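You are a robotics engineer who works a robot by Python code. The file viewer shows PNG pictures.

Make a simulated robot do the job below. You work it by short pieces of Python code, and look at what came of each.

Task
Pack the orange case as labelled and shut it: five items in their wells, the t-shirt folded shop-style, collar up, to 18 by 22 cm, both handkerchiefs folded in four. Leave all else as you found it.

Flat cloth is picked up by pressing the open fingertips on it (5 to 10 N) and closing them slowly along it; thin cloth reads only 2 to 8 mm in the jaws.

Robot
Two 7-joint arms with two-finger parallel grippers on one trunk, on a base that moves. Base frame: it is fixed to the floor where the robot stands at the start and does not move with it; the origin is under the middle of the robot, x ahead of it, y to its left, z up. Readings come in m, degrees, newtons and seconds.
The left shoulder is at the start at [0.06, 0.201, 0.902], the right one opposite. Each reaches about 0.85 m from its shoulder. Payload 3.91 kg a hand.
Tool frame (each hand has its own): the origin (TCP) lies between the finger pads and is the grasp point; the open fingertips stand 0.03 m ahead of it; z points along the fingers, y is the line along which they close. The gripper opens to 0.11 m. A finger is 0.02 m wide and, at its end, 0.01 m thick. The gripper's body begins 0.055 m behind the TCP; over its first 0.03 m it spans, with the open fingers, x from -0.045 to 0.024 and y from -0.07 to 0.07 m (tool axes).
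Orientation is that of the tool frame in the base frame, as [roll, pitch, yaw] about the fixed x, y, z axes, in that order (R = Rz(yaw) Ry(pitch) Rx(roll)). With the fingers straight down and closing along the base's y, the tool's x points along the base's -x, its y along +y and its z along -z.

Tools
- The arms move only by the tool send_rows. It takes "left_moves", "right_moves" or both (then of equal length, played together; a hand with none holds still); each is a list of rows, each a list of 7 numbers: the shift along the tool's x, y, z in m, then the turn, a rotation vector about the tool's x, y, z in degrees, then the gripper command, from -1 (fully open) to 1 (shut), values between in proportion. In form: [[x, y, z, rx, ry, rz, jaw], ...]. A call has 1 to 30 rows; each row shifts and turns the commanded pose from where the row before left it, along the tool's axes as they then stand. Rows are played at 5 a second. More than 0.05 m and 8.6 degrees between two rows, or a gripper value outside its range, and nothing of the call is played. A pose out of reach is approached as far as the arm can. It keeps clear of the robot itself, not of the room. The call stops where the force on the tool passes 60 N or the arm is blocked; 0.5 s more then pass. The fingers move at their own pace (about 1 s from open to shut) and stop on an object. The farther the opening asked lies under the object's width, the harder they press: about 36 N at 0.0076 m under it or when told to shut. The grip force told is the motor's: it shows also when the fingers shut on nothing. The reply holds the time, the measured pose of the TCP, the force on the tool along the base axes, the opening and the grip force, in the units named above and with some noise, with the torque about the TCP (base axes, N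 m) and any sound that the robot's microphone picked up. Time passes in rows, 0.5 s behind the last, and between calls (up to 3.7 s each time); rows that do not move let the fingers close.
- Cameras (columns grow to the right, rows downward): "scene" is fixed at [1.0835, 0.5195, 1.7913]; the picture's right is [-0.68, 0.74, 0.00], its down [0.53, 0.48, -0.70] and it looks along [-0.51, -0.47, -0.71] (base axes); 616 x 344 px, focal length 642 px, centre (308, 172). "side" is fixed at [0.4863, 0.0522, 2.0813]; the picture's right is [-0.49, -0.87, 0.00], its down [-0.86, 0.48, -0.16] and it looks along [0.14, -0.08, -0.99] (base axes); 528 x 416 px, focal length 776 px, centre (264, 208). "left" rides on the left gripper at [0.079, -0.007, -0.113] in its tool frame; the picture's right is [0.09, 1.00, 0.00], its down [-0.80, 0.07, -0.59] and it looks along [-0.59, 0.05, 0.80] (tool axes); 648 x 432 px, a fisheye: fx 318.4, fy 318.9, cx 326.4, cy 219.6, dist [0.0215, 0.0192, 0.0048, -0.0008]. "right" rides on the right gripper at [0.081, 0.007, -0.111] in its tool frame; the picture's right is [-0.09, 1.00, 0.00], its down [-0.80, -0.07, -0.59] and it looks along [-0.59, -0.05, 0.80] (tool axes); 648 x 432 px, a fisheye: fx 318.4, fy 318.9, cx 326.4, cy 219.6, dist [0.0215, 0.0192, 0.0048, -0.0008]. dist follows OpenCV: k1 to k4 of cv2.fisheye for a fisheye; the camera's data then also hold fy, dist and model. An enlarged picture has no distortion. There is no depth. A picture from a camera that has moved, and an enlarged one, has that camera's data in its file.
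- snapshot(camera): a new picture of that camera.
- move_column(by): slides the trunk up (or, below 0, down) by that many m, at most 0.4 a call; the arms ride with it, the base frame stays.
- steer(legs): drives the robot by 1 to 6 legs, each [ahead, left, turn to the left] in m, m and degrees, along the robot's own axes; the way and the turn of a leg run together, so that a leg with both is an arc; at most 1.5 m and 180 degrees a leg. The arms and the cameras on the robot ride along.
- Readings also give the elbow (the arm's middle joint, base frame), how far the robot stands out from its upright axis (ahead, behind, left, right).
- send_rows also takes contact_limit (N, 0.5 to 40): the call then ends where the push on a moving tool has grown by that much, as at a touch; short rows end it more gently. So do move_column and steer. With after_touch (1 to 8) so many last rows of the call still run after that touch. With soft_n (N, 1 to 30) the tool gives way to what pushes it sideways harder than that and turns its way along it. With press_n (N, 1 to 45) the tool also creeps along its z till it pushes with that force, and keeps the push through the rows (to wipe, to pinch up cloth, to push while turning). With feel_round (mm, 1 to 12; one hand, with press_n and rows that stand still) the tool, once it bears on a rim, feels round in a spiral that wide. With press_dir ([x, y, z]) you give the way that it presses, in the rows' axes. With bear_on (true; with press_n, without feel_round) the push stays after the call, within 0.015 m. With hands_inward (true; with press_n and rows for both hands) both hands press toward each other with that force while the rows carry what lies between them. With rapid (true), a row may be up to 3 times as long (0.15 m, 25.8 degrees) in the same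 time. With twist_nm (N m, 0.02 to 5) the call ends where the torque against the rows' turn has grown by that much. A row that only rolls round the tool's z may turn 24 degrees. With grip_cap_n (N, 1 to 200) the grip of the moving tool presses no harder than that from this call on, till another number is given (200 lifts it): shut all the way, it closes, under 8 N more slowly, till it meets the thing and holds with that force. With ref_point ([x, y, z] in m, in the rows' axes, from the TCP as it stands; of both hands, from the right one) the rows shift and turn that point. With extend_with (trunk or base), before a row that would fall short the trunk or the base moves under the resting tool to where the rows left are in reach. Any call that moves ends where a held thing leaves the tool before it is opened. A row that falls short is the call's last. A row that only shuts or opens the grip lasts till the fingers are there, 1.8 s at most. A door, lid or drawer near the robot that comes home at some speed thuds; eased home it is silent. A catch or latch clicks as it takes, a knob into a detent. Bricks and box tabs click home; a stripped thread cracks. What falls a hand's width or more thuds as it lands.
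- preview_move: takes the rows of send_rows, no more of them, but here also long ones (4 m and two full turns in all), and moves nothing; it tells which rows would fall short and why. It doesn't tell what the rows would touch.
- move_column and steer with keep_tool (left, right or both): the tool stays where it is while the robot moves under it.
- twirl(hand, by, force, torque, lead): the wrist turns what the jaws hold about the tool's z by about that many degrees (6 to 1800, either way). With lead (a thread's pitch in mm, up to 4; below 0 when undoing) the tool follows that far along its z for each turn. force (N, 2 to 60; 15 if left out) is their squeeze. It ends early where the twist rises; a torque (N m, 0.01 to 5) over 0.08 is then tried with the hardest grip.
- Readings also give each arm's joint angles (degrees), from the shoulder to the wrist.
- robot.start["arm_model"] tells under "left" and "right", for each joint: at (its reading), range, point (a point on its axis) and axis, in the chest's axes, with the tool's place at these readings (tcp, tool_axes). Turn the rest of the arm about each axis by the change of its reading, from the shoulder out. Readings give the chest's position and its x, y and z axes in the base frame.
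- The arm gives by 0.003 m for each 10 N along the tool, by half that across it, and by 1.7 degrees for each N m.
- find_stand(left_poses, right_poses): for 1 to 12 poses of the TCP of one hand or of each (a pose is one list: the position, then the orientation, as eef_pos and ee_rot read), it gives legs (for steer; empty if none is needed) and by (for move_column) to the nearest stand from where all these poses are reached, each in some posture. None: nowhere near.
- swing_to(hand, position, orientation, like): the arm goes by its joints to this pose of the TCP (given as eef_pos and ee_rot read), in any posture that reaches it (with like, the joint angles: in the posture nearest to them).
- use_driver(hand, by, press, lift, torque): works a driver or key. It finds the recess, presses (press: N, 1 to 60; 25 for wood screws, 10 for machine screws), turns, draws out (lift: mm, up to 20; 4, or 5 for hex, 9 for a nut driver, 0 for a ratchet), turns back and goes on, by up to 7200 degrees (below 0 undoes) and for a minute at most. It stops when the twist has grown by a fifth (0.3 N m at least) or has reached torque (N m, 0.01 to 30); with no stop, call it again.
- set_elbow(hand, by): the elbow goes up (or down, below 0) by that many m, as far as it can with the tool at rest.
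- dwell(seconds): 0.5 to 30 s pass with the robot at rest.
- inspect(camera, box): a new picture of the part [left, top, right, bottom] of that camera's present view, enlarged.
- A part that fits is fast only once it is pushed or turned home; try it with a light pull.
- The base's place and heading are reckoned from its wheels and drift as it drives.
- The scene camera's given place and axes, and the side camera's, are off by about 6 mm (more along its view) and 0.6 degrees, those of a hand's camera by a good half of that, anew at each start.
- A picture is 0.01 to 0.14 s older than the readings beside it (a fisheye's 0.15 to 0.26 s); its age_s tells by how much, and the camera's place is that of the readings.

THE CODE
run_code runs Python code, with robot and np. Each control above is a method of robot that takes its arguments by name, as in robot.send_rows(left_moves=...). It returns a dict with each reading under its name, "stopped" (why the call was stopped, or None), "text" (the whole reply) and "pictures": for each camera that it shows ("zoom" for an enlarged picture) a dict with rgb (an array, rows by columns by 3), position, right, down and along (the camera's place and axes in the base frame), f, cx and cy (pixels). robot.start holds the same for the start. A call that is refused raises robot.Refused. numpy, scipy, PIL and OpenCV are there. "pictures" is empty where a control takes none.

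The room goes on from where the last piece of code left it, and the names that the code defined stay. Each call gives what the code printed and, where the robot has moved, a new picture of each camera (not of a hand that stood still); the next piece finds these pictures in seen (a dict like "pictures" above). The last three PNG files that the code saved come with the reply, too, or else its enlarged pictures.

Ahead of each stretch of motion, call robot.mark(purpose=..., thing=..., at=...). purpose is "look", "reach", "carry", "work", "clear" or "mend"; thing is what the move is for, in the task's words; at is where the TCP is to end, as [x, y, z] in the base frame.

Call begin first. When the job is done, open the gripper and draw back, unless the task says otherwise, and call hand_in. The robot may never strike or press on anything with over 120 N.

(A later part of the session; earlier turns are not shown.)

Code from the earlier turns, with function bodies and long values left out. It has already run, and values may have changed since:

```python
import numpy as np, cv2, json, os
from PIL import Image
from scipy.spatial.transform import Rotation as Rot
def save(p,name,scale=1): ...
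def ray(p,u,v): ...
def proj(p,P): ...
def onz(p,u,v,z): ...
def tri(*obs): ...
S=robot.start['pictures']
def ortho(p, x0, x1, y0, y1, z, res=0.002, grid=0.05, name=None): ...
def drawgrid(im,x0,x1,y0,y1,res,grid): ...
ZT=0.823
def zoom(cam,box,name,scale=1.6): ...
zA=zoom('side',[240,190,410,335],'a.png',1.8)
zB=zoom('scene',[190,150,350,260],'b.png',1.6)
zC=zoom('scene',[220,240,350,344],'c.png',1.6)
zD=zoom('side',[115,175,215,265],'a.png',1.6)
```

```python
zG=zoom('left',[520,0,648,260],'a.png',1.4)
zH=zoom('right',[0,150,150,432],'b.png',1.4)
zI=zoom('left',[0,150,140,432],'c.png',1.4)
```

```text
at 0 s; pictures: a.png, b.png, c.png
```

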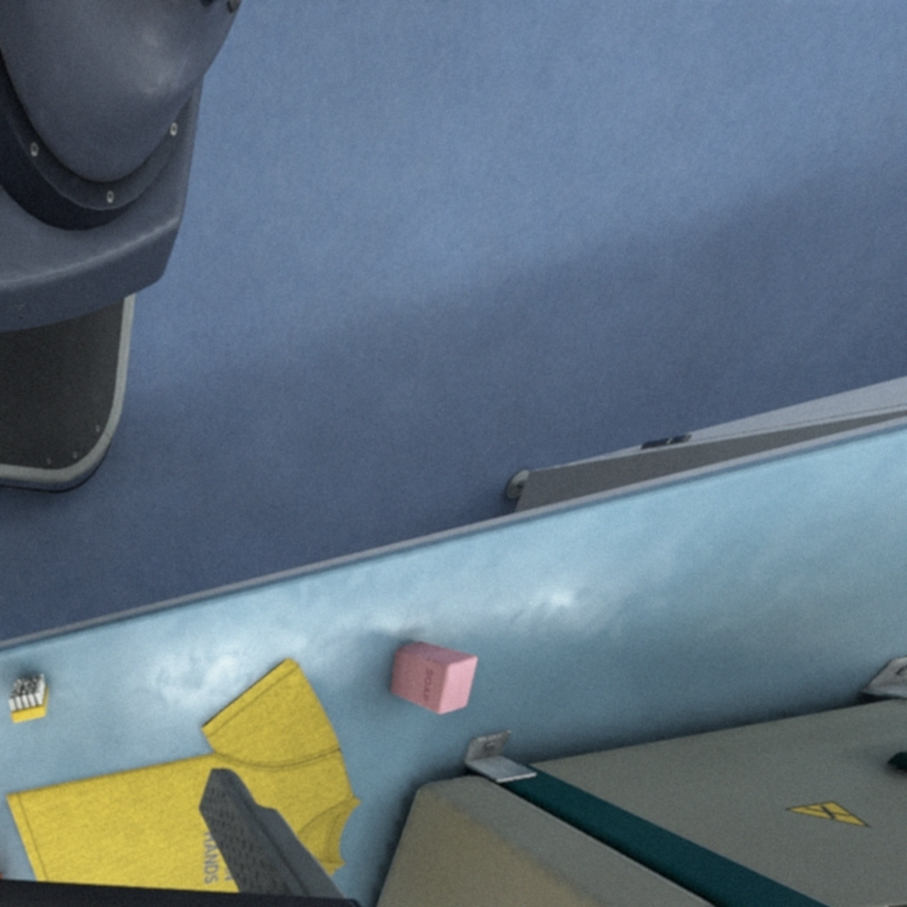

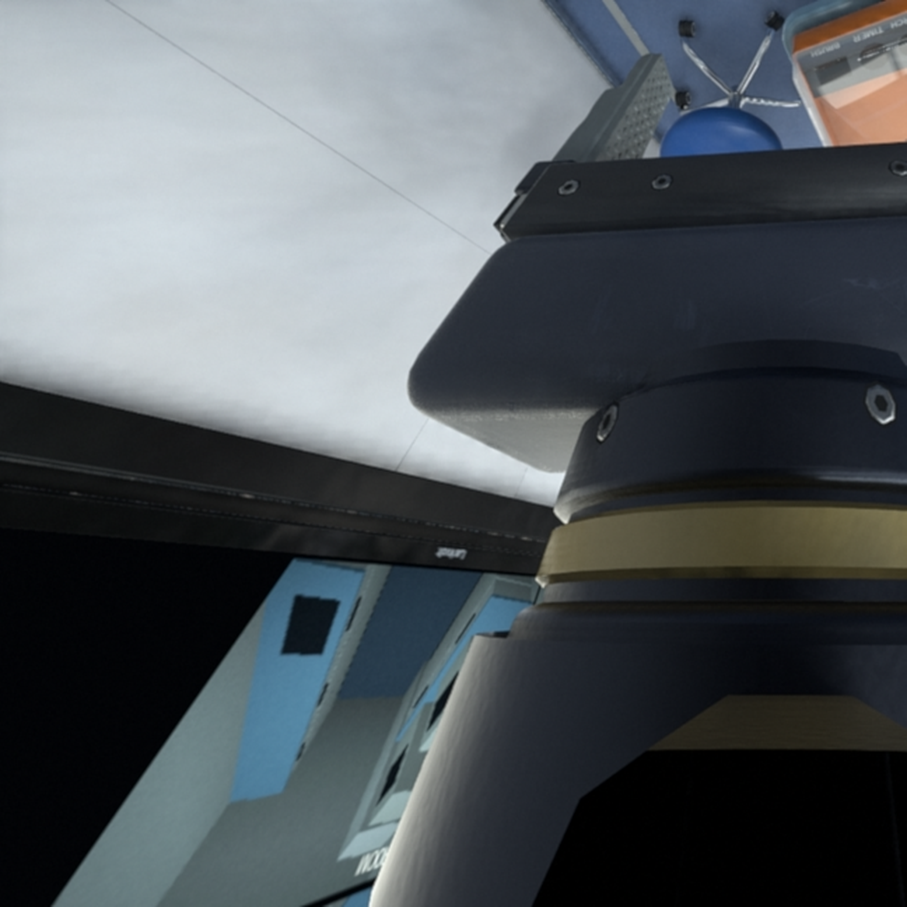

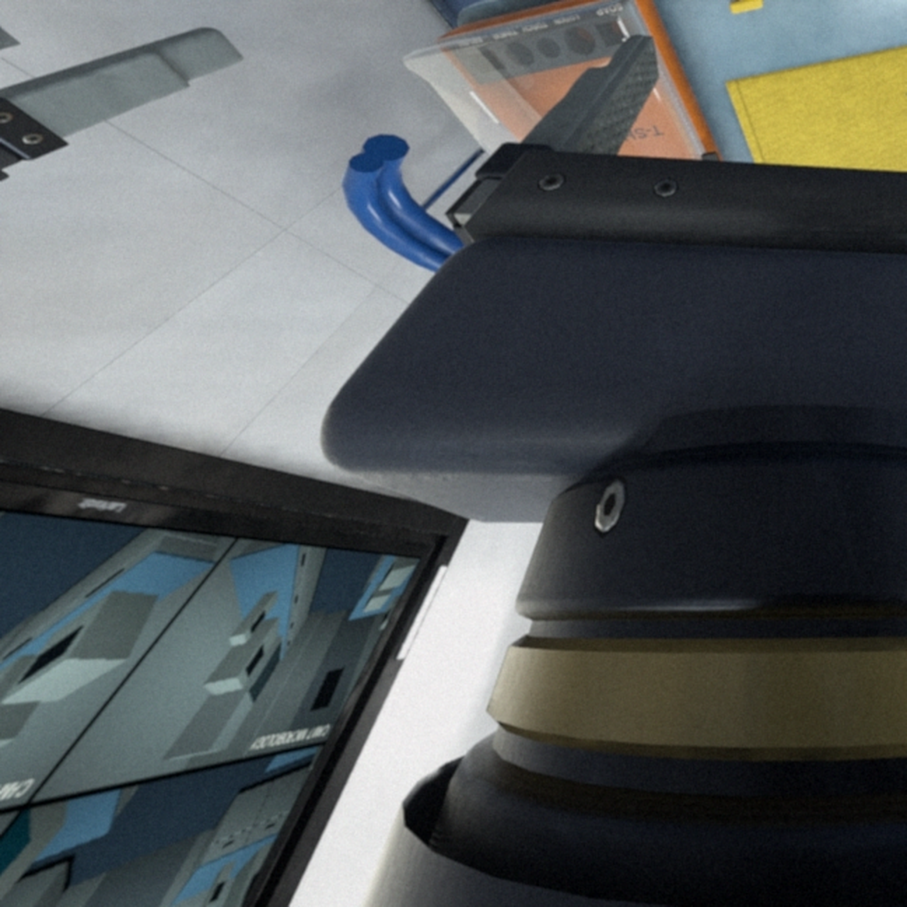

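```python
zG=zoom('scene',[330,60,616,300],'a.png',1.6)
zI=zoom('right',[200,0,648,240],'c.png',1.4)
print('led',tri((zG,572,321),(zI,485,144)))
print('432',tri((zG,462,255),(zI,310,166)))
print('torso corner bottom',tri((zG,381,193),(zI,128,130)))
for px in [(200,395),(260,402),(330,378),(160,370),(405,300),(430,180),(135,140)]:
    print(px,onz(zI,*px,0.25),onz(zI,*px,0.2))
for px in [(330,190),(400,183),(500,160)]:
    o,d=ray(zI,*px); print(px,[ (o+d*(x-o[0])/d[0]) for x in (0.17,0.19,0.21)])
print('foot', onz(zI,830,265,0.0), 'leg',onz(zI,197,588,0))
print('cab foot',tri((zI,830,265),(S['left'],579,22)))
```

```text
led (array([0.1686, 0.0655, 0.689 ]), [9.1, 9.1])
432 (array([ 0.1664, -0.0742,  0.6869]), [8.2, 8.2])
torso corner bottom (array([ 0.1199, -0.2226,  0.6502]), [9.0, 9.0])
(200, 395) [ 0.2397 -0.1415  0.25  ] [ 0.2326 -0.1378  0.2   ]
(260, 402) [ 0.2602 -0.0231  0.25  ] [ 0.2542 -0.0131  0.2   ]
(330, 378) [0.2383 0.1091 0.25  ] [0.2311 0.126  0.2   ]
(160, 370) [ 0.1987 -0.2165  0.25  ] [ 0.1894 -0.2167  0.2   ]
(405, 300) [0.1515 0.2224 0.25  ] [0.1398 0.2453 0.2   ]
(430, 180) [0.0315 0.2231 0.25  ] [0.0133 0.2461 0.2   ]
(135, 140) [-0.043  -0.2291  0.25  ] [-0.065 -0.23   0.2  ]
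(330, 190) [array([ 0.17  , -0.0461,  0.6399]), array([ 0.19  , -0.0623,  0.6943]), array([ 0.21  , -0.0785,  0.7488])]
(400, 183) [array([0.17  , 0.0193, 0.6345]), array([ 0.19  , -0.0033,  0.6895]), array([ 0.21  , -0.0259,  0.7444])]
(500, 160) [array([0.17  , 0.0995, 0.6457]), array([0.19  , 0.069 , 0.6996]), array([0.21  , 0.0386, 0.7534])]
foot [0.1235 1.2266 0.    ] leg [ 0.6561 -0.1484  0.    ]
cab foot (array([0.1257, 1.2088, 0.0148]), [0.9, 0.9])
at 0 s; pictures: a.png, c.png
```

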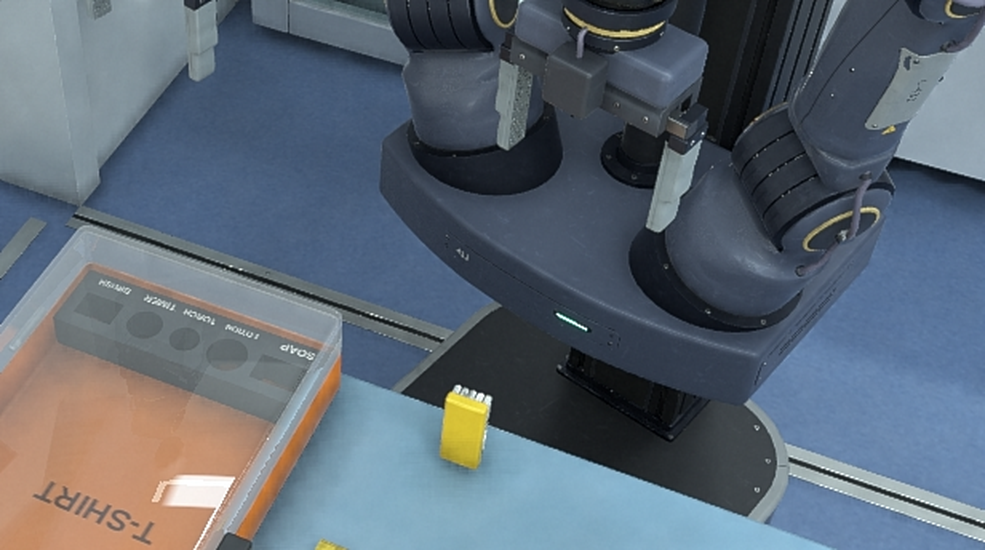

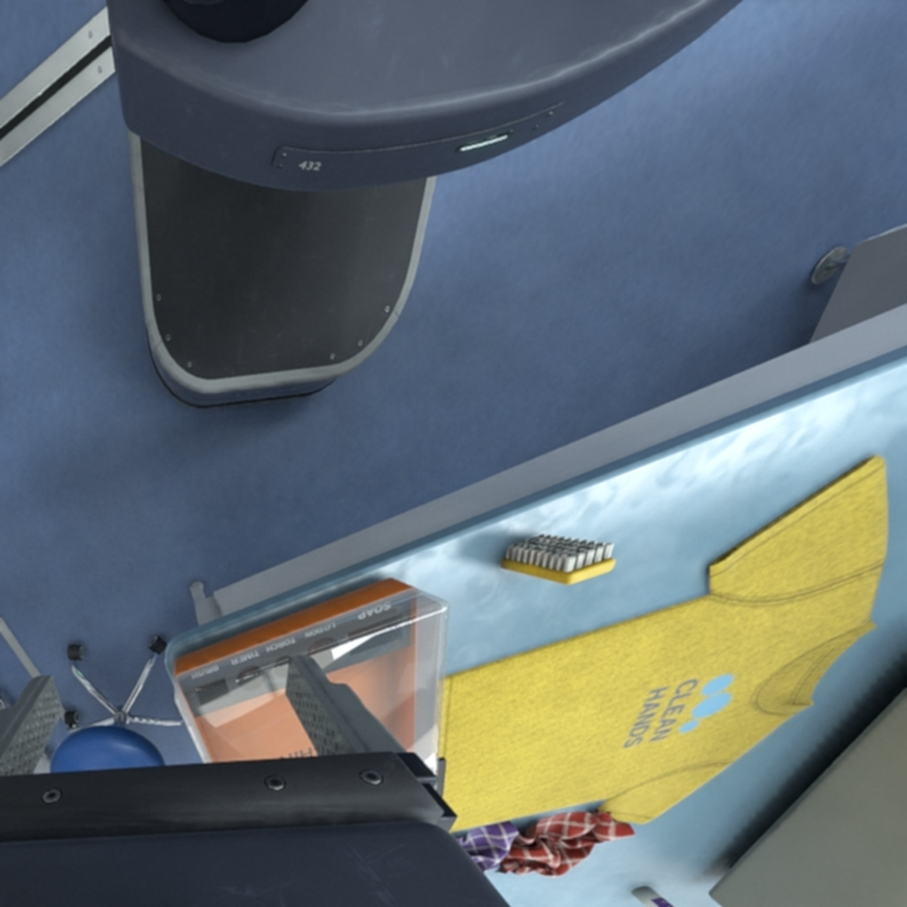

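```python
TH=np.radians(16.3)
RT=Rot.from_euler('z',TH).as_matrix()   # table->base
def B(p): return RT@np.asarray(p,float)
def T(p): return RT.T@np.asarray(p,float)
X,e=tri((S['scene'],8,207),(S['left'],56,238)); print('blue tube',X,T(X),e)
print('machine corner',T(onz(S['left'],562,186,ZT)))
print('soap',T(onz(S['left'],548,110,ZT)))
for n,P in [('tab',[0.708,0.106,0.901]),('nl',[0.4788,0.0196,0.926]),('nr',[0.545,-0.206,0.877])]: print(n,T(P))

last=dict(robot.start)
def upd(r):
    global last
    for k,v in r.items():
        if k!='pictures': last[k]=v
    return r
def Rm(rpy): return Rot.from_euler('xyz',rpy,degrees=True).as_matrix()
def pose(h):  # table frame
    return T(last[h+'_eef_pos']), RT.T@Rm(last[h+'_ee_rot'])
R0=np.diag([-1.,1,-1])
def ori(yaw=0,fwd=0,side=0):
    # yaw about vertical (deg, + = left); fwd: fingers lean to point ahead (+u); side: fingers lean to point left (+v)
    return Rot.from_euler('x',side,degrees=True).as_matrix()@Rot.from_euler('y',-fwd,degrees=True).as_matrix()@Rot.from_euler('z',yaw,degrees=True).as_matrix()@R0
def jaw(w): return float(np.clip(1-2*w/0.11,-1,1))
def rpy_base(R): return Rot.from_matrix(RT@R).as_euler('xyz',degrees=True)
def to_rows(start,seq):
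    p,R=start; rows=[]
    for (p2,R2,j) in seq:
        d=R.T@(np.asarray(p2)-p); rv=np.degrees(Rot.from_matrix(R.T@R2).as_rotvec())
        rows.append([*map(float,d),*map(float,rv),float(j)]); p,R=np.asarray(p2,float),R2
    return rows
def slerp(Ra,Rb,t): return Ra@Rot.from_rotvec(t*Rot.from_matrix(Ra.T@Rb).as_rotvec()).as_matrix()
def ang(Ra,Rb): return np.degrees(np.linalg.norm(Rot.from_matrix(Ra.T@Rb).as_rotvec()))
AM=robot.start['arm_model']
def fk(h,q):
    m=AM[h]; Rr=np.eye(3); t=np.zeros(3); pts=[]; axs=[]
    for i in range(7):
        a=np.array(m['axis'][i]); a=a/np.linalg.norm(a); p=np.array(m['point'][i])
        pts.append(Rr@p+t); axs.append(Rr@a)
        Ri=Rot.from_rotvec(a*np.radians(q[i]-m['at'][i])).as_matrix()
        t=Rr@(p-Ri@p)+t; Rr=Rr@Ri
    return Rr@np.array(m['tcp'])+t, Rr@np.array(m['tool_axes']).T, pts, axs
def ik(h,p,R,q0,chest,it=150):
    # p,R table frame; chest=(u,v,z,yaw rel. table)
    Rc=Rot.from_euler('z',chest[3],degrees=True).as_matrix(); pc=Rc.T@(np.asarray(p)-np.array(chest[:3])); Rt=Rc.T@R
    q=np.array(q0,float); rg=np.array(AM[h]['range']); mid=rg.mean(1); half=(rg[:,1]-rg[:,0])/2
    for k in range(it):
        pp,RR,pts,axs=fk(h,q)
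        e=np.r_[pc-pp,0.3*Rot.from_matrix(Rt@RR.T).as_rotvec()]
        J=np.array([np.r_[np.cross(a,pp-o),0.3*a] for o,a in zip(pts,axs)]).T
        Ji=J.T@np.linalg.inv(J@J.T+1e-4*np.eye(6))
        g=-((q-mid)/half)**5*0.1
        dq=Ji@e+(np.eye(7)-Ji@J)@g*(1 if k<it-20 else 0)
        s=np.abs(dq).max(); 
        if s>0.2: dq*=0.2/s
        q=np.clip(q+np.degrees(dq),rg[:,0]+1,rg[:,1]-1)
        if k>25 and s<1e-3: break
    pp,RR,pts,axs=fk(h,q)
    return q,round(np.linalg.norm(pc-pp)*1000,1),round(ang(RR,Rt),1),Rc@pts[3]+np.array(chest[:3])
ch=(0.22,0.05,1.14,0)
H=np.array([0.709,-0.351,0.877]); TAB=np.array([0.709,-0.097,0.898])
for yaw in (90,-90):
    q=AM['right']['at']
    for a in (0,30,60,90,110):
        Ra=Rot.from_euler('x',a,degrees=True).as_matrix()
        R=Ra@ori(yaw,0,-40); p=H+Ra@(TAB-H)-0.022*R[:,2]
        q,e1,e2,el=ik('right',p,R,q,ch); print(yaw,a,p,R[:,0].round(2),q.round(0),e1,e2,el)
```

```text
blue tube [ 0.8518 -0.5667  0.7372] [ 0.6585 -0.783   0.7372] [14.8, 14.8]
machine corner [0.6888 0.4425 0.823 ]
soap [0.5367 0.3819 0.823 ]
tab [ 0.7093 -0.097   0.901 ]
nl [ 0.4651 -0.1156  0.926 ]
nr [ 0.4653 -0.3507  0.877 ]
90 0 [ 0.709  -0.0829  0.9149] [-0.   -0.77  0.64] [-28.  66. -11.  85. -48.  68. -33.] 0.0 0.0 [ 0.5509 -0.0593  1.3182]
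90 30 [ 0.709  -0.1377  1.0439] [-0.   -0.98  0.17] [-11.  35.  -1.  93. -33.  62. -61.] 0.0 0.0 [ 0.4689 -0.2097  1.4134]
90 60 [ 0.709  -0.2497  1.1281] [-0.   -0.94 -0.34] [ 20.  25.  11.  81.  -5.  75. -99.] 0.0 0.0 [ 0.4111 -0.3021  1.4122]
90 90 [ 0.709  -0.3889  1.1451] [-0.   -0.64 -0.77] [  53.   46.   41.   45.   -0.  107. -109.] 0.0 0.0 [ 0.4268 -0.4137  1.2932]
90 110 [ 0.709  -0.4783  1.116 ] [-0.   -0.34 -0.94] [  40.   78.   45.    3.    4.  114. -106.] 152.7 11.7 [ 0.5297 -0.3774  1.1349]
-90 0 [ 0.709  -0.0829  0.9149] [-0.    0.77 -0.64] [-52.  80. -50.  85.  -4.  55. 118.] 0.0 0.0 [0.4838 0.074  1.2864]
-90 30 [ 0.709  -0.1377  1.0439] [-0.    0.98 -0.17] [-42.  44. -48.  93.   1.  55.  93.] 0.0 0.0 [ 0.4524 -0.0845  1.4224]
-90 60 [ 0.709  -0.2497  1.1281] [-0.    0.94  0.34] [-13.  28. -38.  81.  18.  77.  64.] 0.0 0.0 [ 0.4352 -0.2194  1.4319]
-90 90 [ 0.709  -0.3889  1.1451] [-0.    0.64  0.77] [ 44.  43.  17.  45.  15. 108.  63.] 0.0 0.0 [ 0.4439 -0.3865  1.3179]
-90 110 [ 0.709  -0.4783  1.116 ] [-0.    0.34  0.94] [ 42.  79.  34.   3.  17. 114.  77.] 153.8 14.0 [ 0.525  -0.3818  1.1228]
at 0 s; pictures: none, as the robot has not moved
```

```python
for v0,u0 in ((0.0,0.23),(-0.04,0.23)):
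  for al in (45,55):
    q=AM['right']['at']; ch=(u0,v0,1.14,0)
    for a in (0,50,90,105):
        Ra=Rot.from_euler('x',a,degrees=True).as_matrix()
        R=Ra@ori(90,0,-al); p=H+Ra@(TAB-H)-0.022*R[:,2]
        q,e1,e2,el=ik('right',p,R,q,ch); print(v0,al,a,q.round(0),e1,e2,el)
def rstate():
    x,y,hd=last['robot x, y, heading']; t=T([x,y,0]); return np.array([t[0],t[1],last['chest position'][2],hd-np.degrees(TH)])
def show(r=None):
    if r is not None:
        upd(r)
        if r.get('stopped'): print('STOPPED:',r['stopped'])
        known=('t:','left_','right_','trunk travel','robot x','stands out','chest ')
        for l in r['text'].split('\n'):
            if l.strip() and not l.startswith(known): print('  |',l)
    for h in ('left','right'):
        p,R=pose(h); print(h,'p',p,'z',R[:,2].round(3),'y',R[:,1].round(3),'w',last[h+'_grip_width'],'gf',last[h+'_grip_force'],'F',T(last[h+'_wrist_force']).round(1),'el',T(last[h+'_elbow']).round(2),'q',last[h+'_joint angles'])
    print('robot',rstate(),'t',last['t'],last['trunk travel left (down, up)'])
```

```text
0.0 45 0 [-37.  73. -14.  79. -42.  74. -33.] 0.0 0.0 [ 0.547  -0.052   1.2989]
0.0 45 50 [ -6.  25.  -1.  91. -16.  66. -78.] 0.0 0.0 [ 0.4303 -0.2934  1.433 ]
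0.0 45 90 [  49.   36.   33.   62.    5.   95. -110.] 0.0 0.0 [ 0.4173 -0.4362  1.3464]
0.0 45 105 [  58.   54.   51.   41.   -1.  112. -108.] 0.0 0.0 [ 0.4338 -0.4873  1.2467]
0.0 55 0 [-42.  81. -22.  73. -38.  79. -35.] 0.0 0.0 [ 0.5351 -0.0087  1.2682]
0.0 55 50 [-19.  27. -12.  91. -21.  67. -73.] 0.0 0.0 [ 0.4343 -0.2567  1.4402]
0.0 55 90 [  38.   30.   18.   66.    5.   91. -113.] 0.0 0.0 [ 0.4208 -0.4002  1.3795]
0.0 55 105 [  55.   48.   42.   45.   -2.  107. -111.] 0.0 0.0 [ 0.4304 -0.4719  1.2846]
-0.04 45 0 [-41.  77. -15.  72. -37.  77. -34.] 0.0 0.0 [ 0.5384 -0.066   1.2855]
-0.04 45 50 [-12.  27.  -2.  91. -15.  65. -73.] 0.0 0.0 [ 0.4375 -0.3158  1.4344]
-0.04 45 90 [  45.   32.   30.   70.    8.   90. -109.] 0.0 0.0 [ 0.4145 -0.46    1.3651]
-0.04 45 105 [  60.   51.   53.   53.   -0.  104. -106.] 0.0 0.0 [ 0.4172 -0.5283  1.264 ]
-0.04 55 0 [-45.  85. -22.  66. -34.  84. -36.] 0.0 0.0 [ 0.5246 -0.0266  1.2518]
-0.04 55 50 [-25.  30. -14.  91. -19.  67. -69.] 0.0 0.0 [ 0.4401 -0.2752  1.4405]
-0.04 55 90 [  32.   27.   13.   72.    8.   87. -111.] 0.0 0.0 [ 0.4179 -0.4216  1.3953]
-0.04 55 105 [  56.   43.   42.   56.    1.  100. -109.] 0.0 0.0 [ 0.4188 -0.505   1.3068]
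at 0 s; pictures: none, as the robot has not moved
```

```python
def mark(purpose,thing,at): robot.mark(purpose=purpose,thing=thing,at=[float(x) for x in B(at)])
mark('reach','lid of the orange case',[0.68,-0.22,1.31])
r=robot.move_column(by=0.225); show(r)
r=robot.steer(legs=[[0.227,0.03,16.5]]); show(r)
```

```text
left p [0.444  0.0434 1.3678] z [-0.003  0.001 -1.   ] y [ 0.281  0.96  -0.   ] w 0.1099 gf 0.1 F [-0.1  0.1 -0.1] el [0.22 0.22 1.45] q [-27.8, 16.8, 0.0, 57.7, -19.4, 114.1, 21.3]
right p [ 0.3758 -0.3383  1.31  ] z [-0.004 -0.001 -1.   ] y [ 0.281  0.96  -0.002] w 0.1099 gf 0.1 F [-0.1  0.   0.1] el [ 0.07 -0.32  1.44] q [-15.3, 17.7, 1.8, 63.3, -20.5, 104.4, 12.9]
robot [  0.0004   0.0033   1.127  -16.5   ] t 3.2 [-0.571, 0.019]
left p [0.6504 0.169  1.3675] z [-0.005 -0.002 -1.   ] y [-0.009  1.    -0.002] w 0.1099 gf 0.0 F [ 0.8  0.3 -0.5] el [0.38 0.27 1.45] q [-28.0, 16.4, 0.1, 57.9, -19.4, 114.2, 21.5]
right p [ 0.6956 -0.2157  1.3104] z [-0.005 -0.004 -1.   ] y [-0.009  1.    -0.003] w 0.1099 gf 0.2 F [ 0.9  0.4 -0.9] el [ 0.4  -0.29  1.44] q [-15.5, 17.4, 1.9, 63.4, -20.5, 104.6, 13.1]
robot [ 0.2347 -0.001   1.1269  0.6   ] t 4.8 [-0.571, 0.019]
at 5 s; pictures: scene, right, left, side
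```

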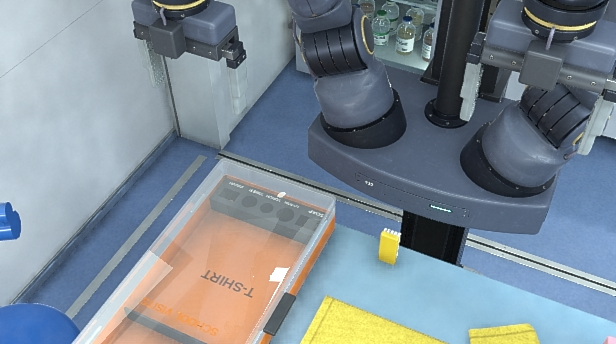

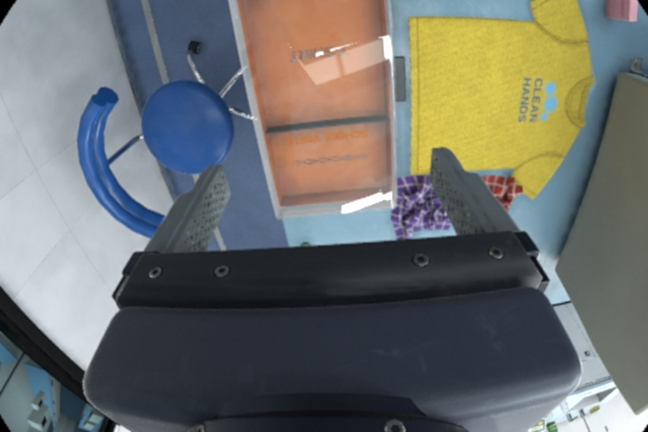

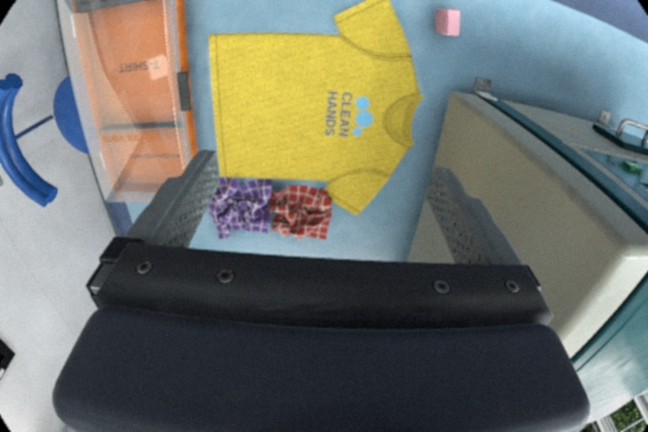

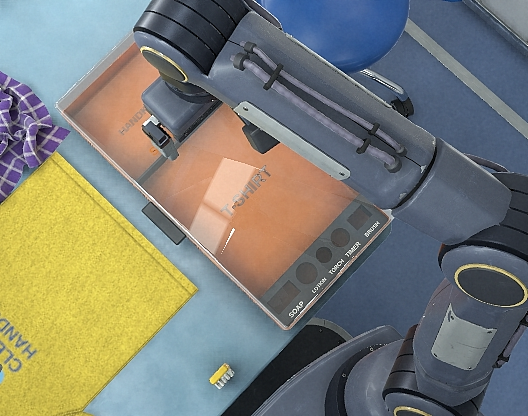

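```python
P1={k:v for k,v in seen.items()}
z1L=zoom('left',[190,0,450,260],'a.png',1.6)
z1H=zoom('left',[195,160,365,260],'b.png',1.6)
z1R=zoom('right',[220,0,460,260],'c.png',1.6)
```

```text
at 5 s; pictures: a.png, b.png, c.png
```

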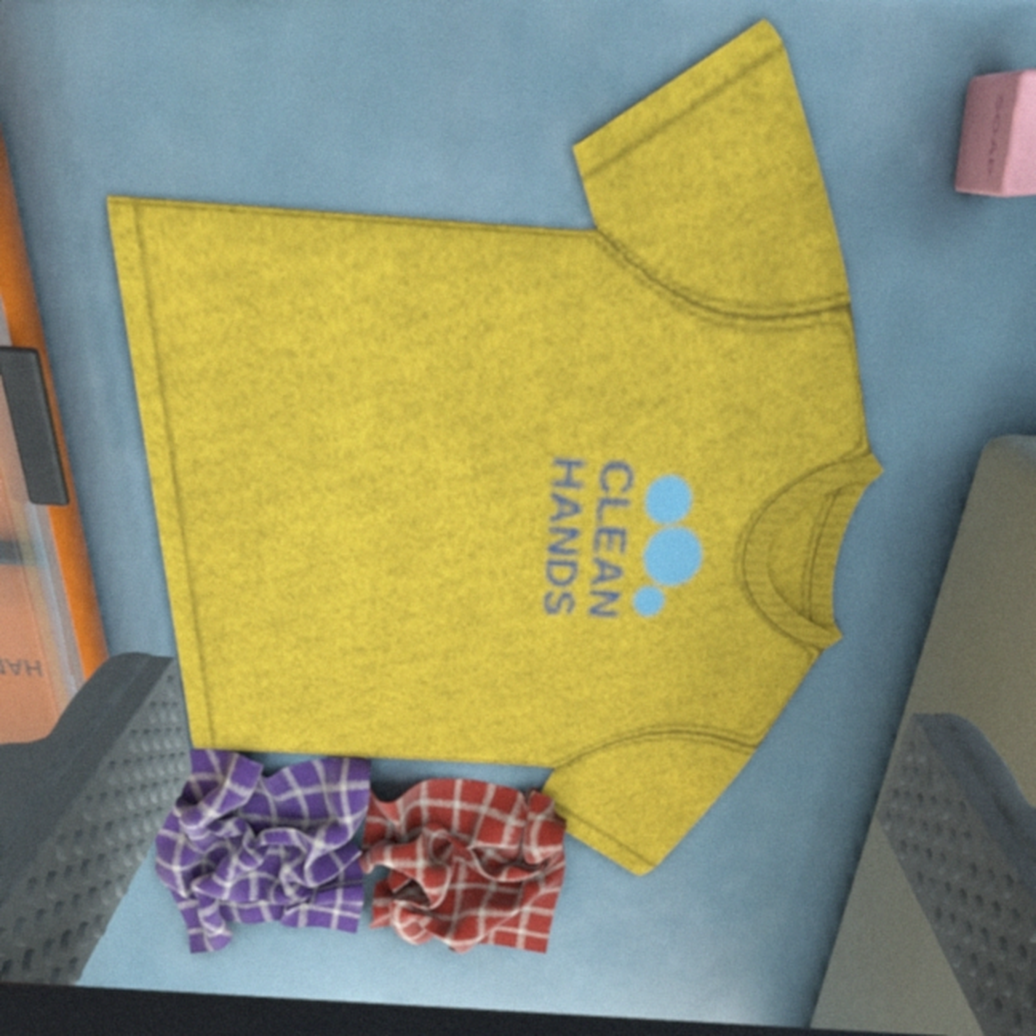

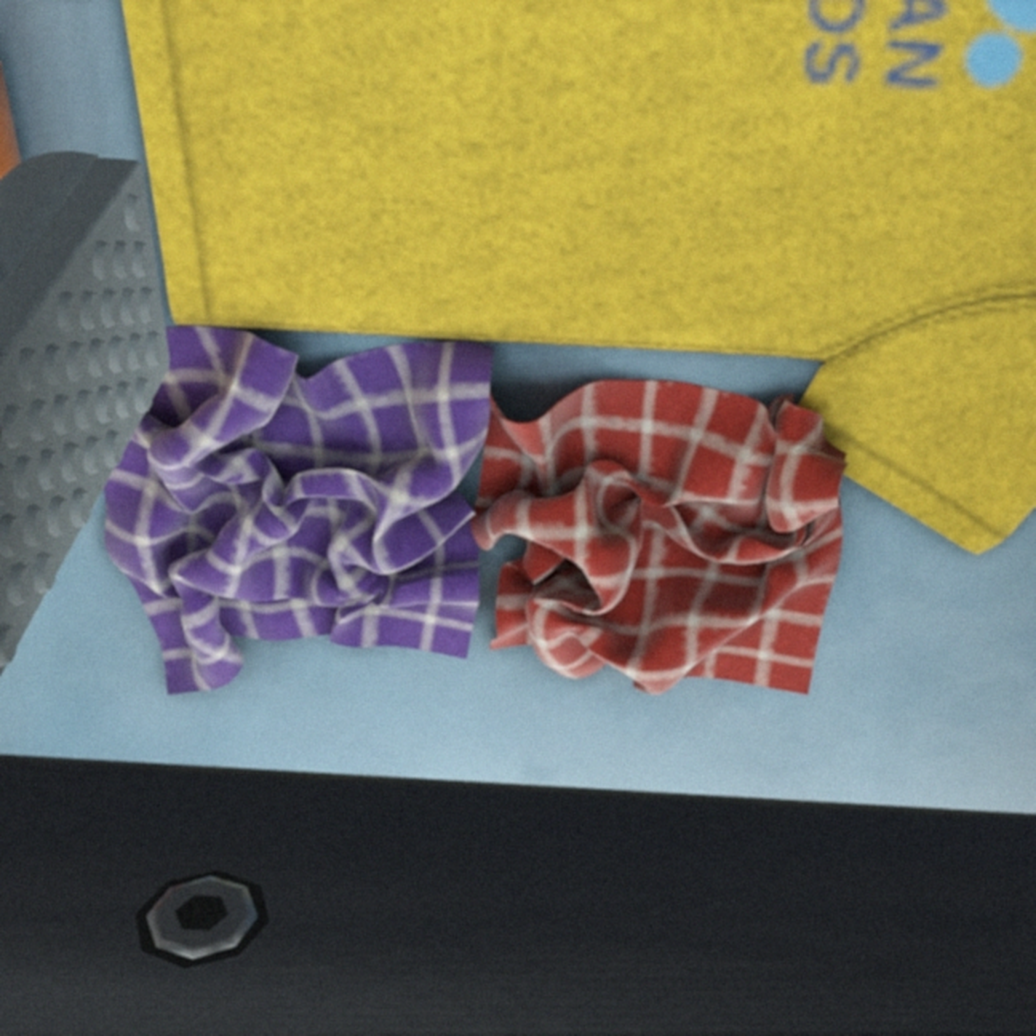

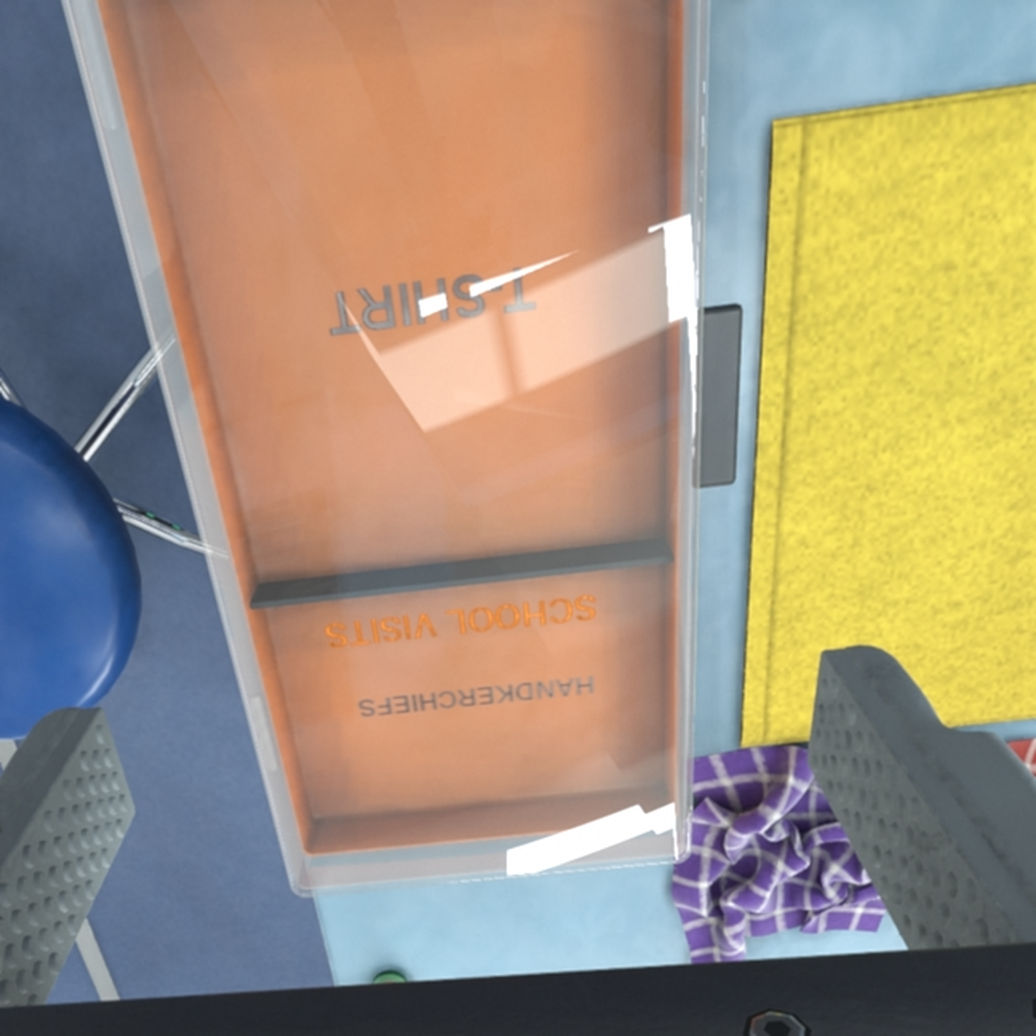

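```python
def tr(*o):
    X,e=tri(*o); return T(X),e
print('tab near',tr((z1R,741,306),(z1L,37,349)))
print('tab far',tr((z1R,734,483),(z1L,68,503)))
print('hem near',tr((z1R,774,121),(z1L,108,197)))
print('hem far',tr((z1R,742,746),(z1L,192,748)))
for n,px in dict(hemN=(108,197),hemF=(192,748),pitN=(597,231),slN1=(573,148),slN2=(768,18),shN=(850,302),colN=(884,469),colF=(843,636),shF=(755,748),slF2=(643,877),pitF=(553,768),colmid=(833,570)).items():
    print(n,T(onz(z1L,*px,ZT)))
print('green',T(onz(z1R,389,985,ZT)))
for n,px,z in [('div L',(672,556),0.872),('div R',(252,603),0.872),('far R',(305,852),0.877),('lid far R',(296,893),0.922),('lid far L',(688,858),0.922)]: print(n,T(onz(z1R,*px,z)))
z1M=zoom('left',[420,60,648,400],'a.png',1.4)
z1C=zoom('left',[50,0,220,220],'b.png',1.6)
z1T=zoom('left',[160,55,215,125],'c.png',1.2)
```

```text
tab near (array([ 0.6842, -0.0912,  0.8949]), [2.0, 2.0])
tab far (array([ 0.76  , -0.0887,  0.8961]), [1.4, 1.4])
hem near (array([ 0.6195, -0.0676,  0.8297]), [2.1, 2.1])
hem far (array([ 0.9412, -0.0571,  0.835 ]), [1.3, 1.3])
hemN [ 0.6179 -0.0702  0.823 ]
hemF [ 0.9497 -0.0613  0.823 ]
pitN [0.6078 0.1915 0.823 ]
slN1 [0.5729 0.1745 0.823 ]
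slN2 [0.5122 0.2641 0.823 ]
shN [0.6274 0.3373 0.823 ]
colN [0.7128 0.3823 0.823 ]
colF [0.8205 0.386  0.823 ]
shF [0.9101 0.3453 0.823 ]
slF2 [1.0318 0.282  0.823 ]
pitF [0.9407 0.2011 0.823 ]
colmid [0.7771 0.3675 0.823 ]
green [ 1.1315 -0.3048  0.823 ]
div L [ 0.803  -0.1127  0.872 ]
div R [ 0.8109 -0.3388  0.872 ]
far R [ 0.9708 -0.3358  0.877 ]
lid far R [ 0.97   -0.3355  0.922 ]
lid far L [ 0.9625 -0.1049  0.922 ]
at 5 s; pictures: a.png, b.png, c.png
```

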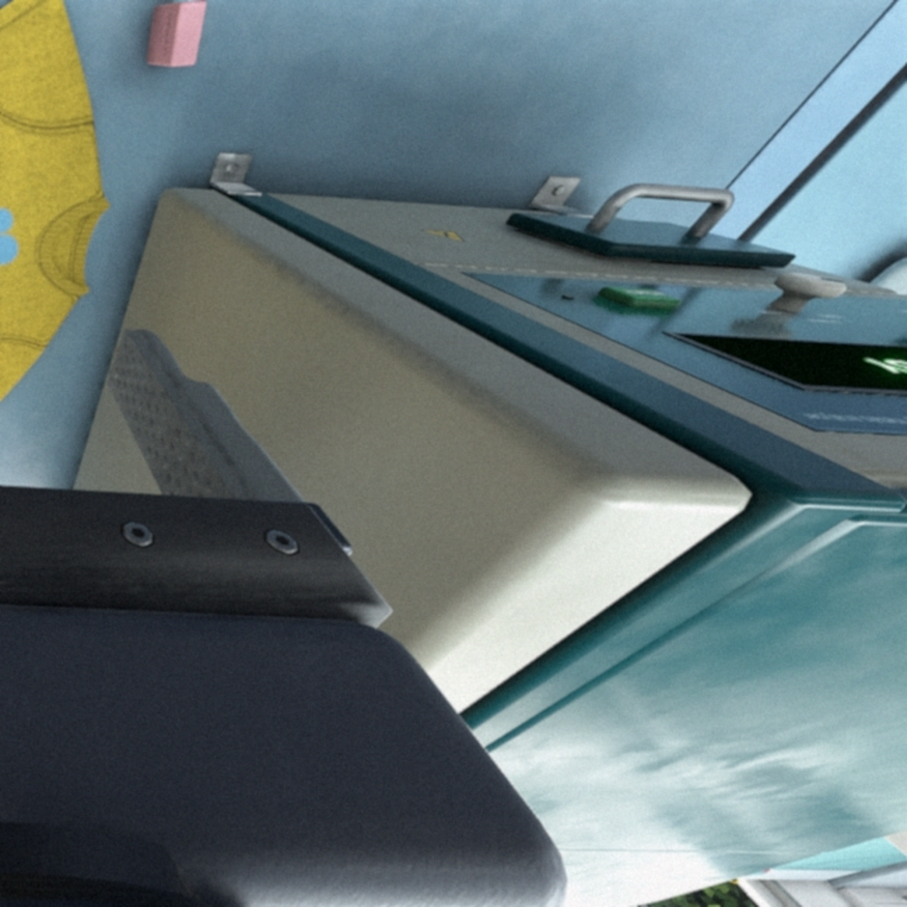

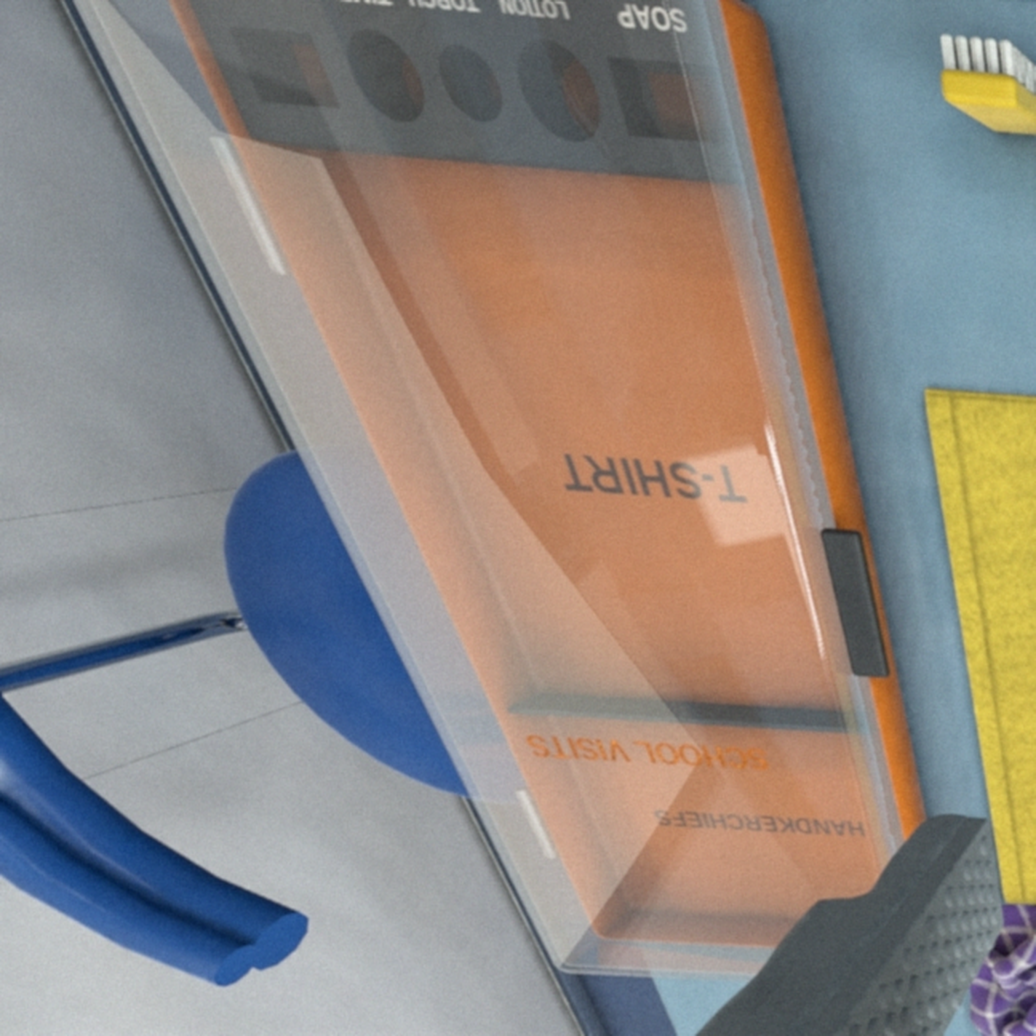

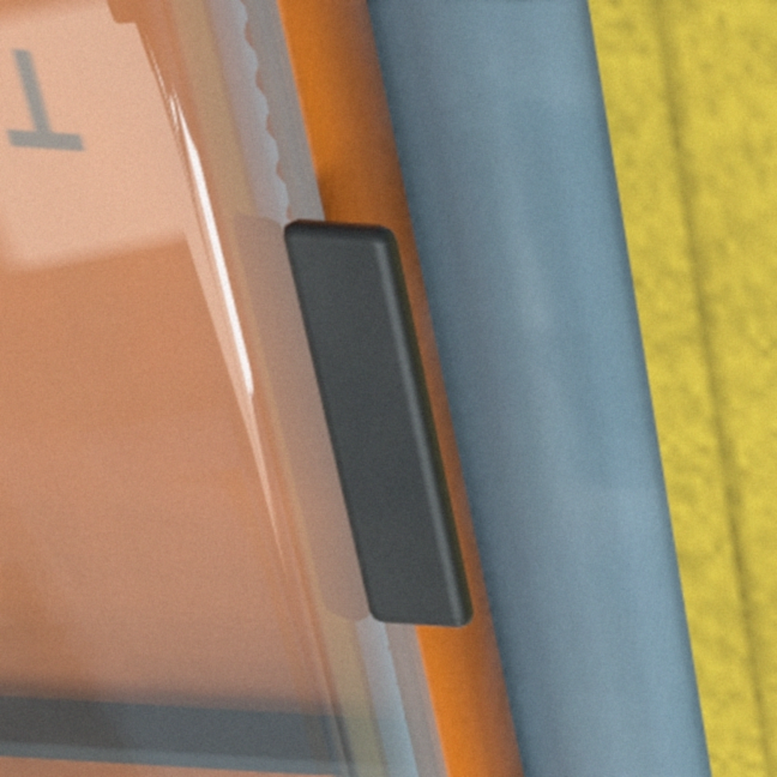

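```python
def overlay(p,pts,name,col=(255,0,0),r=3):
    im=np.ascontiguousarray(p['rgb']).copy()
    for P in pts:
        uv=proj(p,B(P))
        if np.all(np.isfinite(uv)) and np.abs(uv).max()<5000: cv2.circle(im,(int(round(uv[0])),int(round(uv[1]))),r,col,-1,cv2.LINE_AA)
    Image.fromarray(im).save(name); return im
def tips(h,w=None):
    p,R=pose(h); w=last[h+'_grip_width'] if w is None else w
    return [p+R@np.array([sx*0.01,sy*(w/2+o),0.03]) for sx in (-1,1) for sy in (-1,1) for o in (0,0.01)]
zfR=zoom('right',[170,120,490,260],'a.png',1.6); overlay(zfR,tips('right'),'a.png',r=2)
zfL=zoom('left',[160,120,480,260],'b.png',1.6); overlay(zfL,tips('left'),'b.png',r=2)
for h,z in (('right',zfR),('left',zfL)):
    print(h,[proj(z,B(P)).round(0) for P in tips(h)])
```

```text
right [array([215., 583.]), array([162., 587.]), array([816., 538.]), array([873., 534.]), array([183., 488.]), array([127., 492.]), array([829., 436.]), array([891., 431.])]
left [array([234., 524.]), array([177., 520.]), array([836., 569.]), array([888., 573.]), array([221., 421.]), array([159., 416.]), array([868., 473.]), array([924., 477.])]
at 5 s; pictures: a.png, b.png
```

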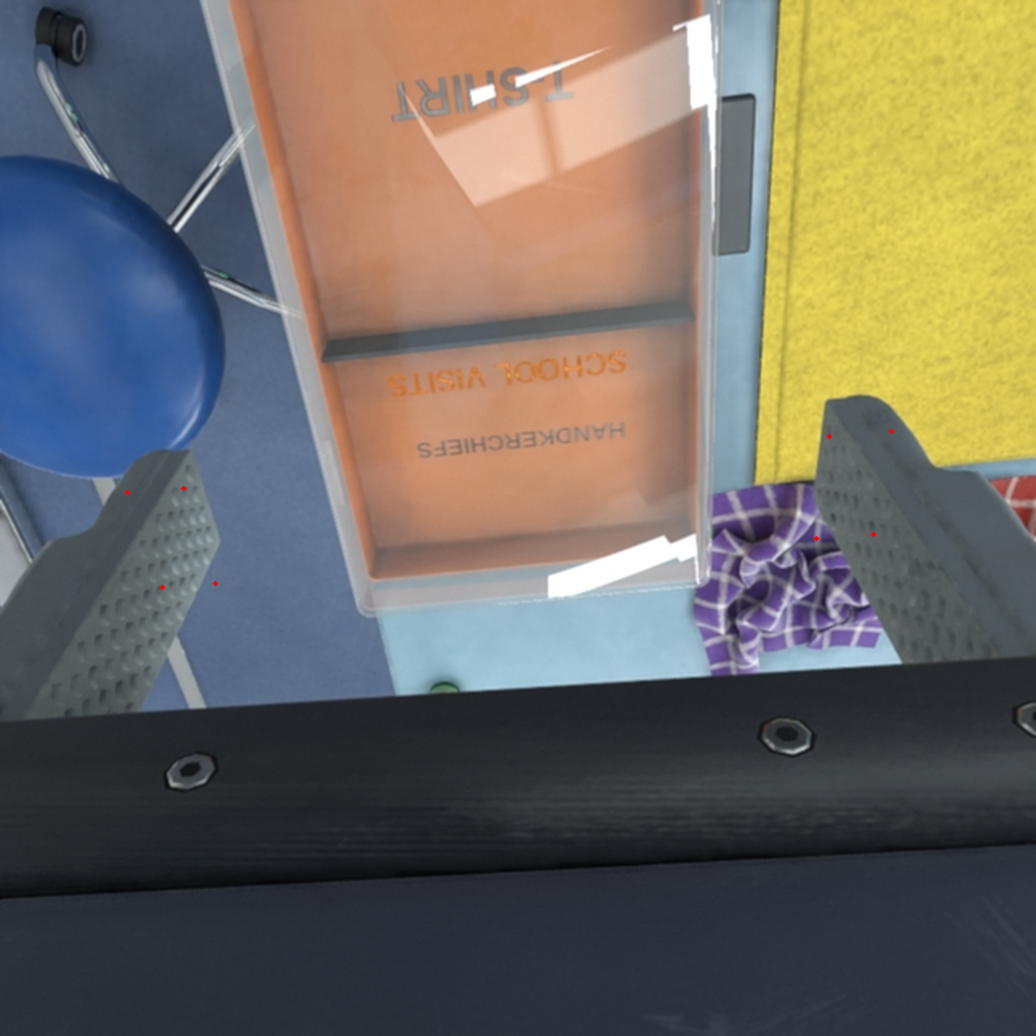

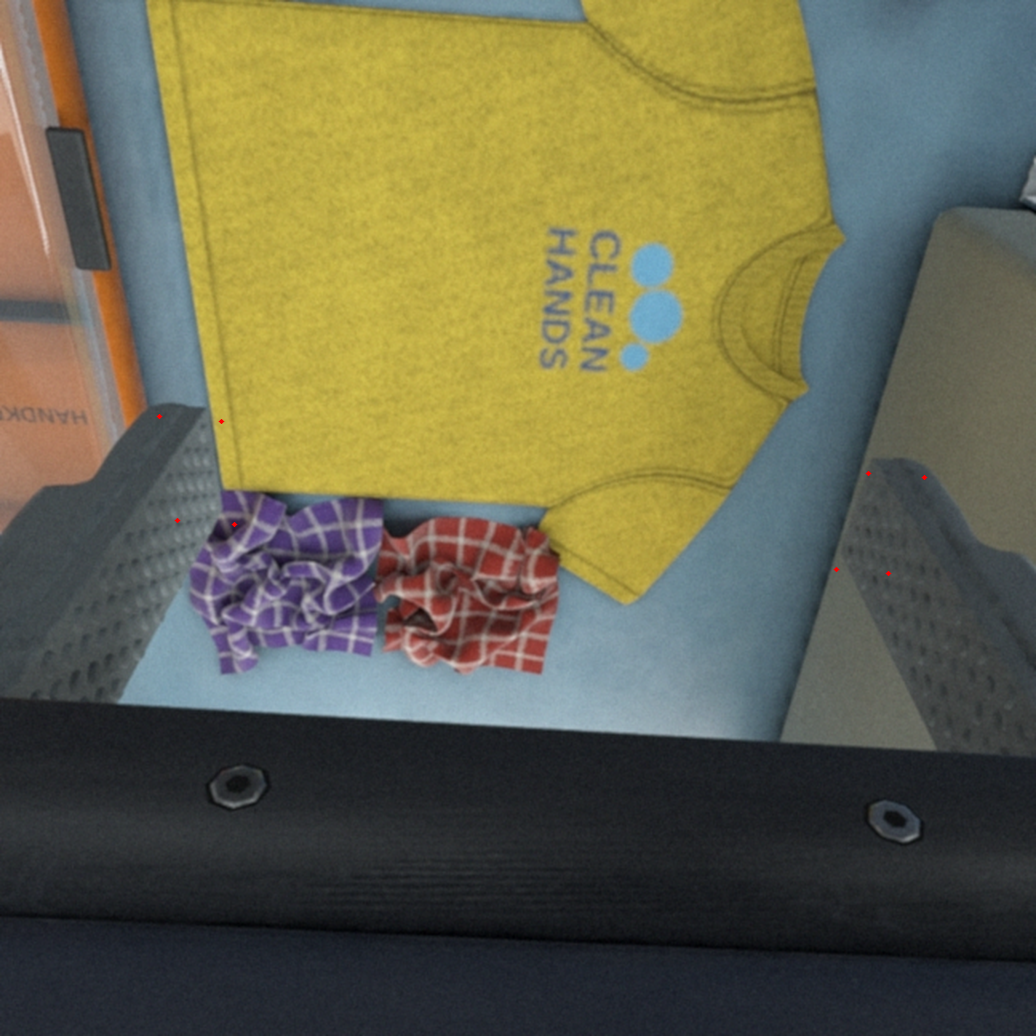

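```python
for n,z,ref in [('z1M',z1M,P1['left']),('z1C',z1C,P1['left']),('z1L',z1L,P1['left']),('zI',zI,S['right']),('z1R',z1R,P1['right'])]:
    print(n,z['along'],ref['along'],z['position']-ref['position'],z['f'],z['cx'],z['cy'])
z1Rs=zoom('right',[400,0,648,220],'a.png',1.6)
z1Rw=zoom('right',[230,0,420,40],'b.png',1.6)
z1Sd=zoom('side',[0,140,260,416],'c.png',2)
```

```text
z1M [ 0.5485  0.2194 -0.8069] [ 0.5485  0.2194 -0.8069] [0. 0. 0.] 518.1657407407407 -61.02654320987655 418.3677469135802
z1C [ 0.5485  0.2194 -0.8069] [ 0.5485  0.2194 -0.8069] [0. 0. 0.] 949.1870370370372 1334.0098765432099 1034.0814814814814
z1L [ 0.5485  0.2194 -0.8069] [ 0.5485  0.2194 -0.8069] [0. 0. 0.] 1018.8932098765431 546.458024691358 888.5938271604938
zI [ 0.5913 -0.0544 -0.8047] [ 0.5913 -0.0544 -0.8047] [0. 0. 0.] 344.04413580246916 169.08271604938273 737.49737654321
z1R [ 0.5791  0.1165 -0.807 ] [ 0.5791  0.1165 -0.807 ] [0. 0. 0.] 1041.2759259259258 456.92716049382716 895.3086419753087
at 5 s; pictures: a.png, b.png, c.png
```

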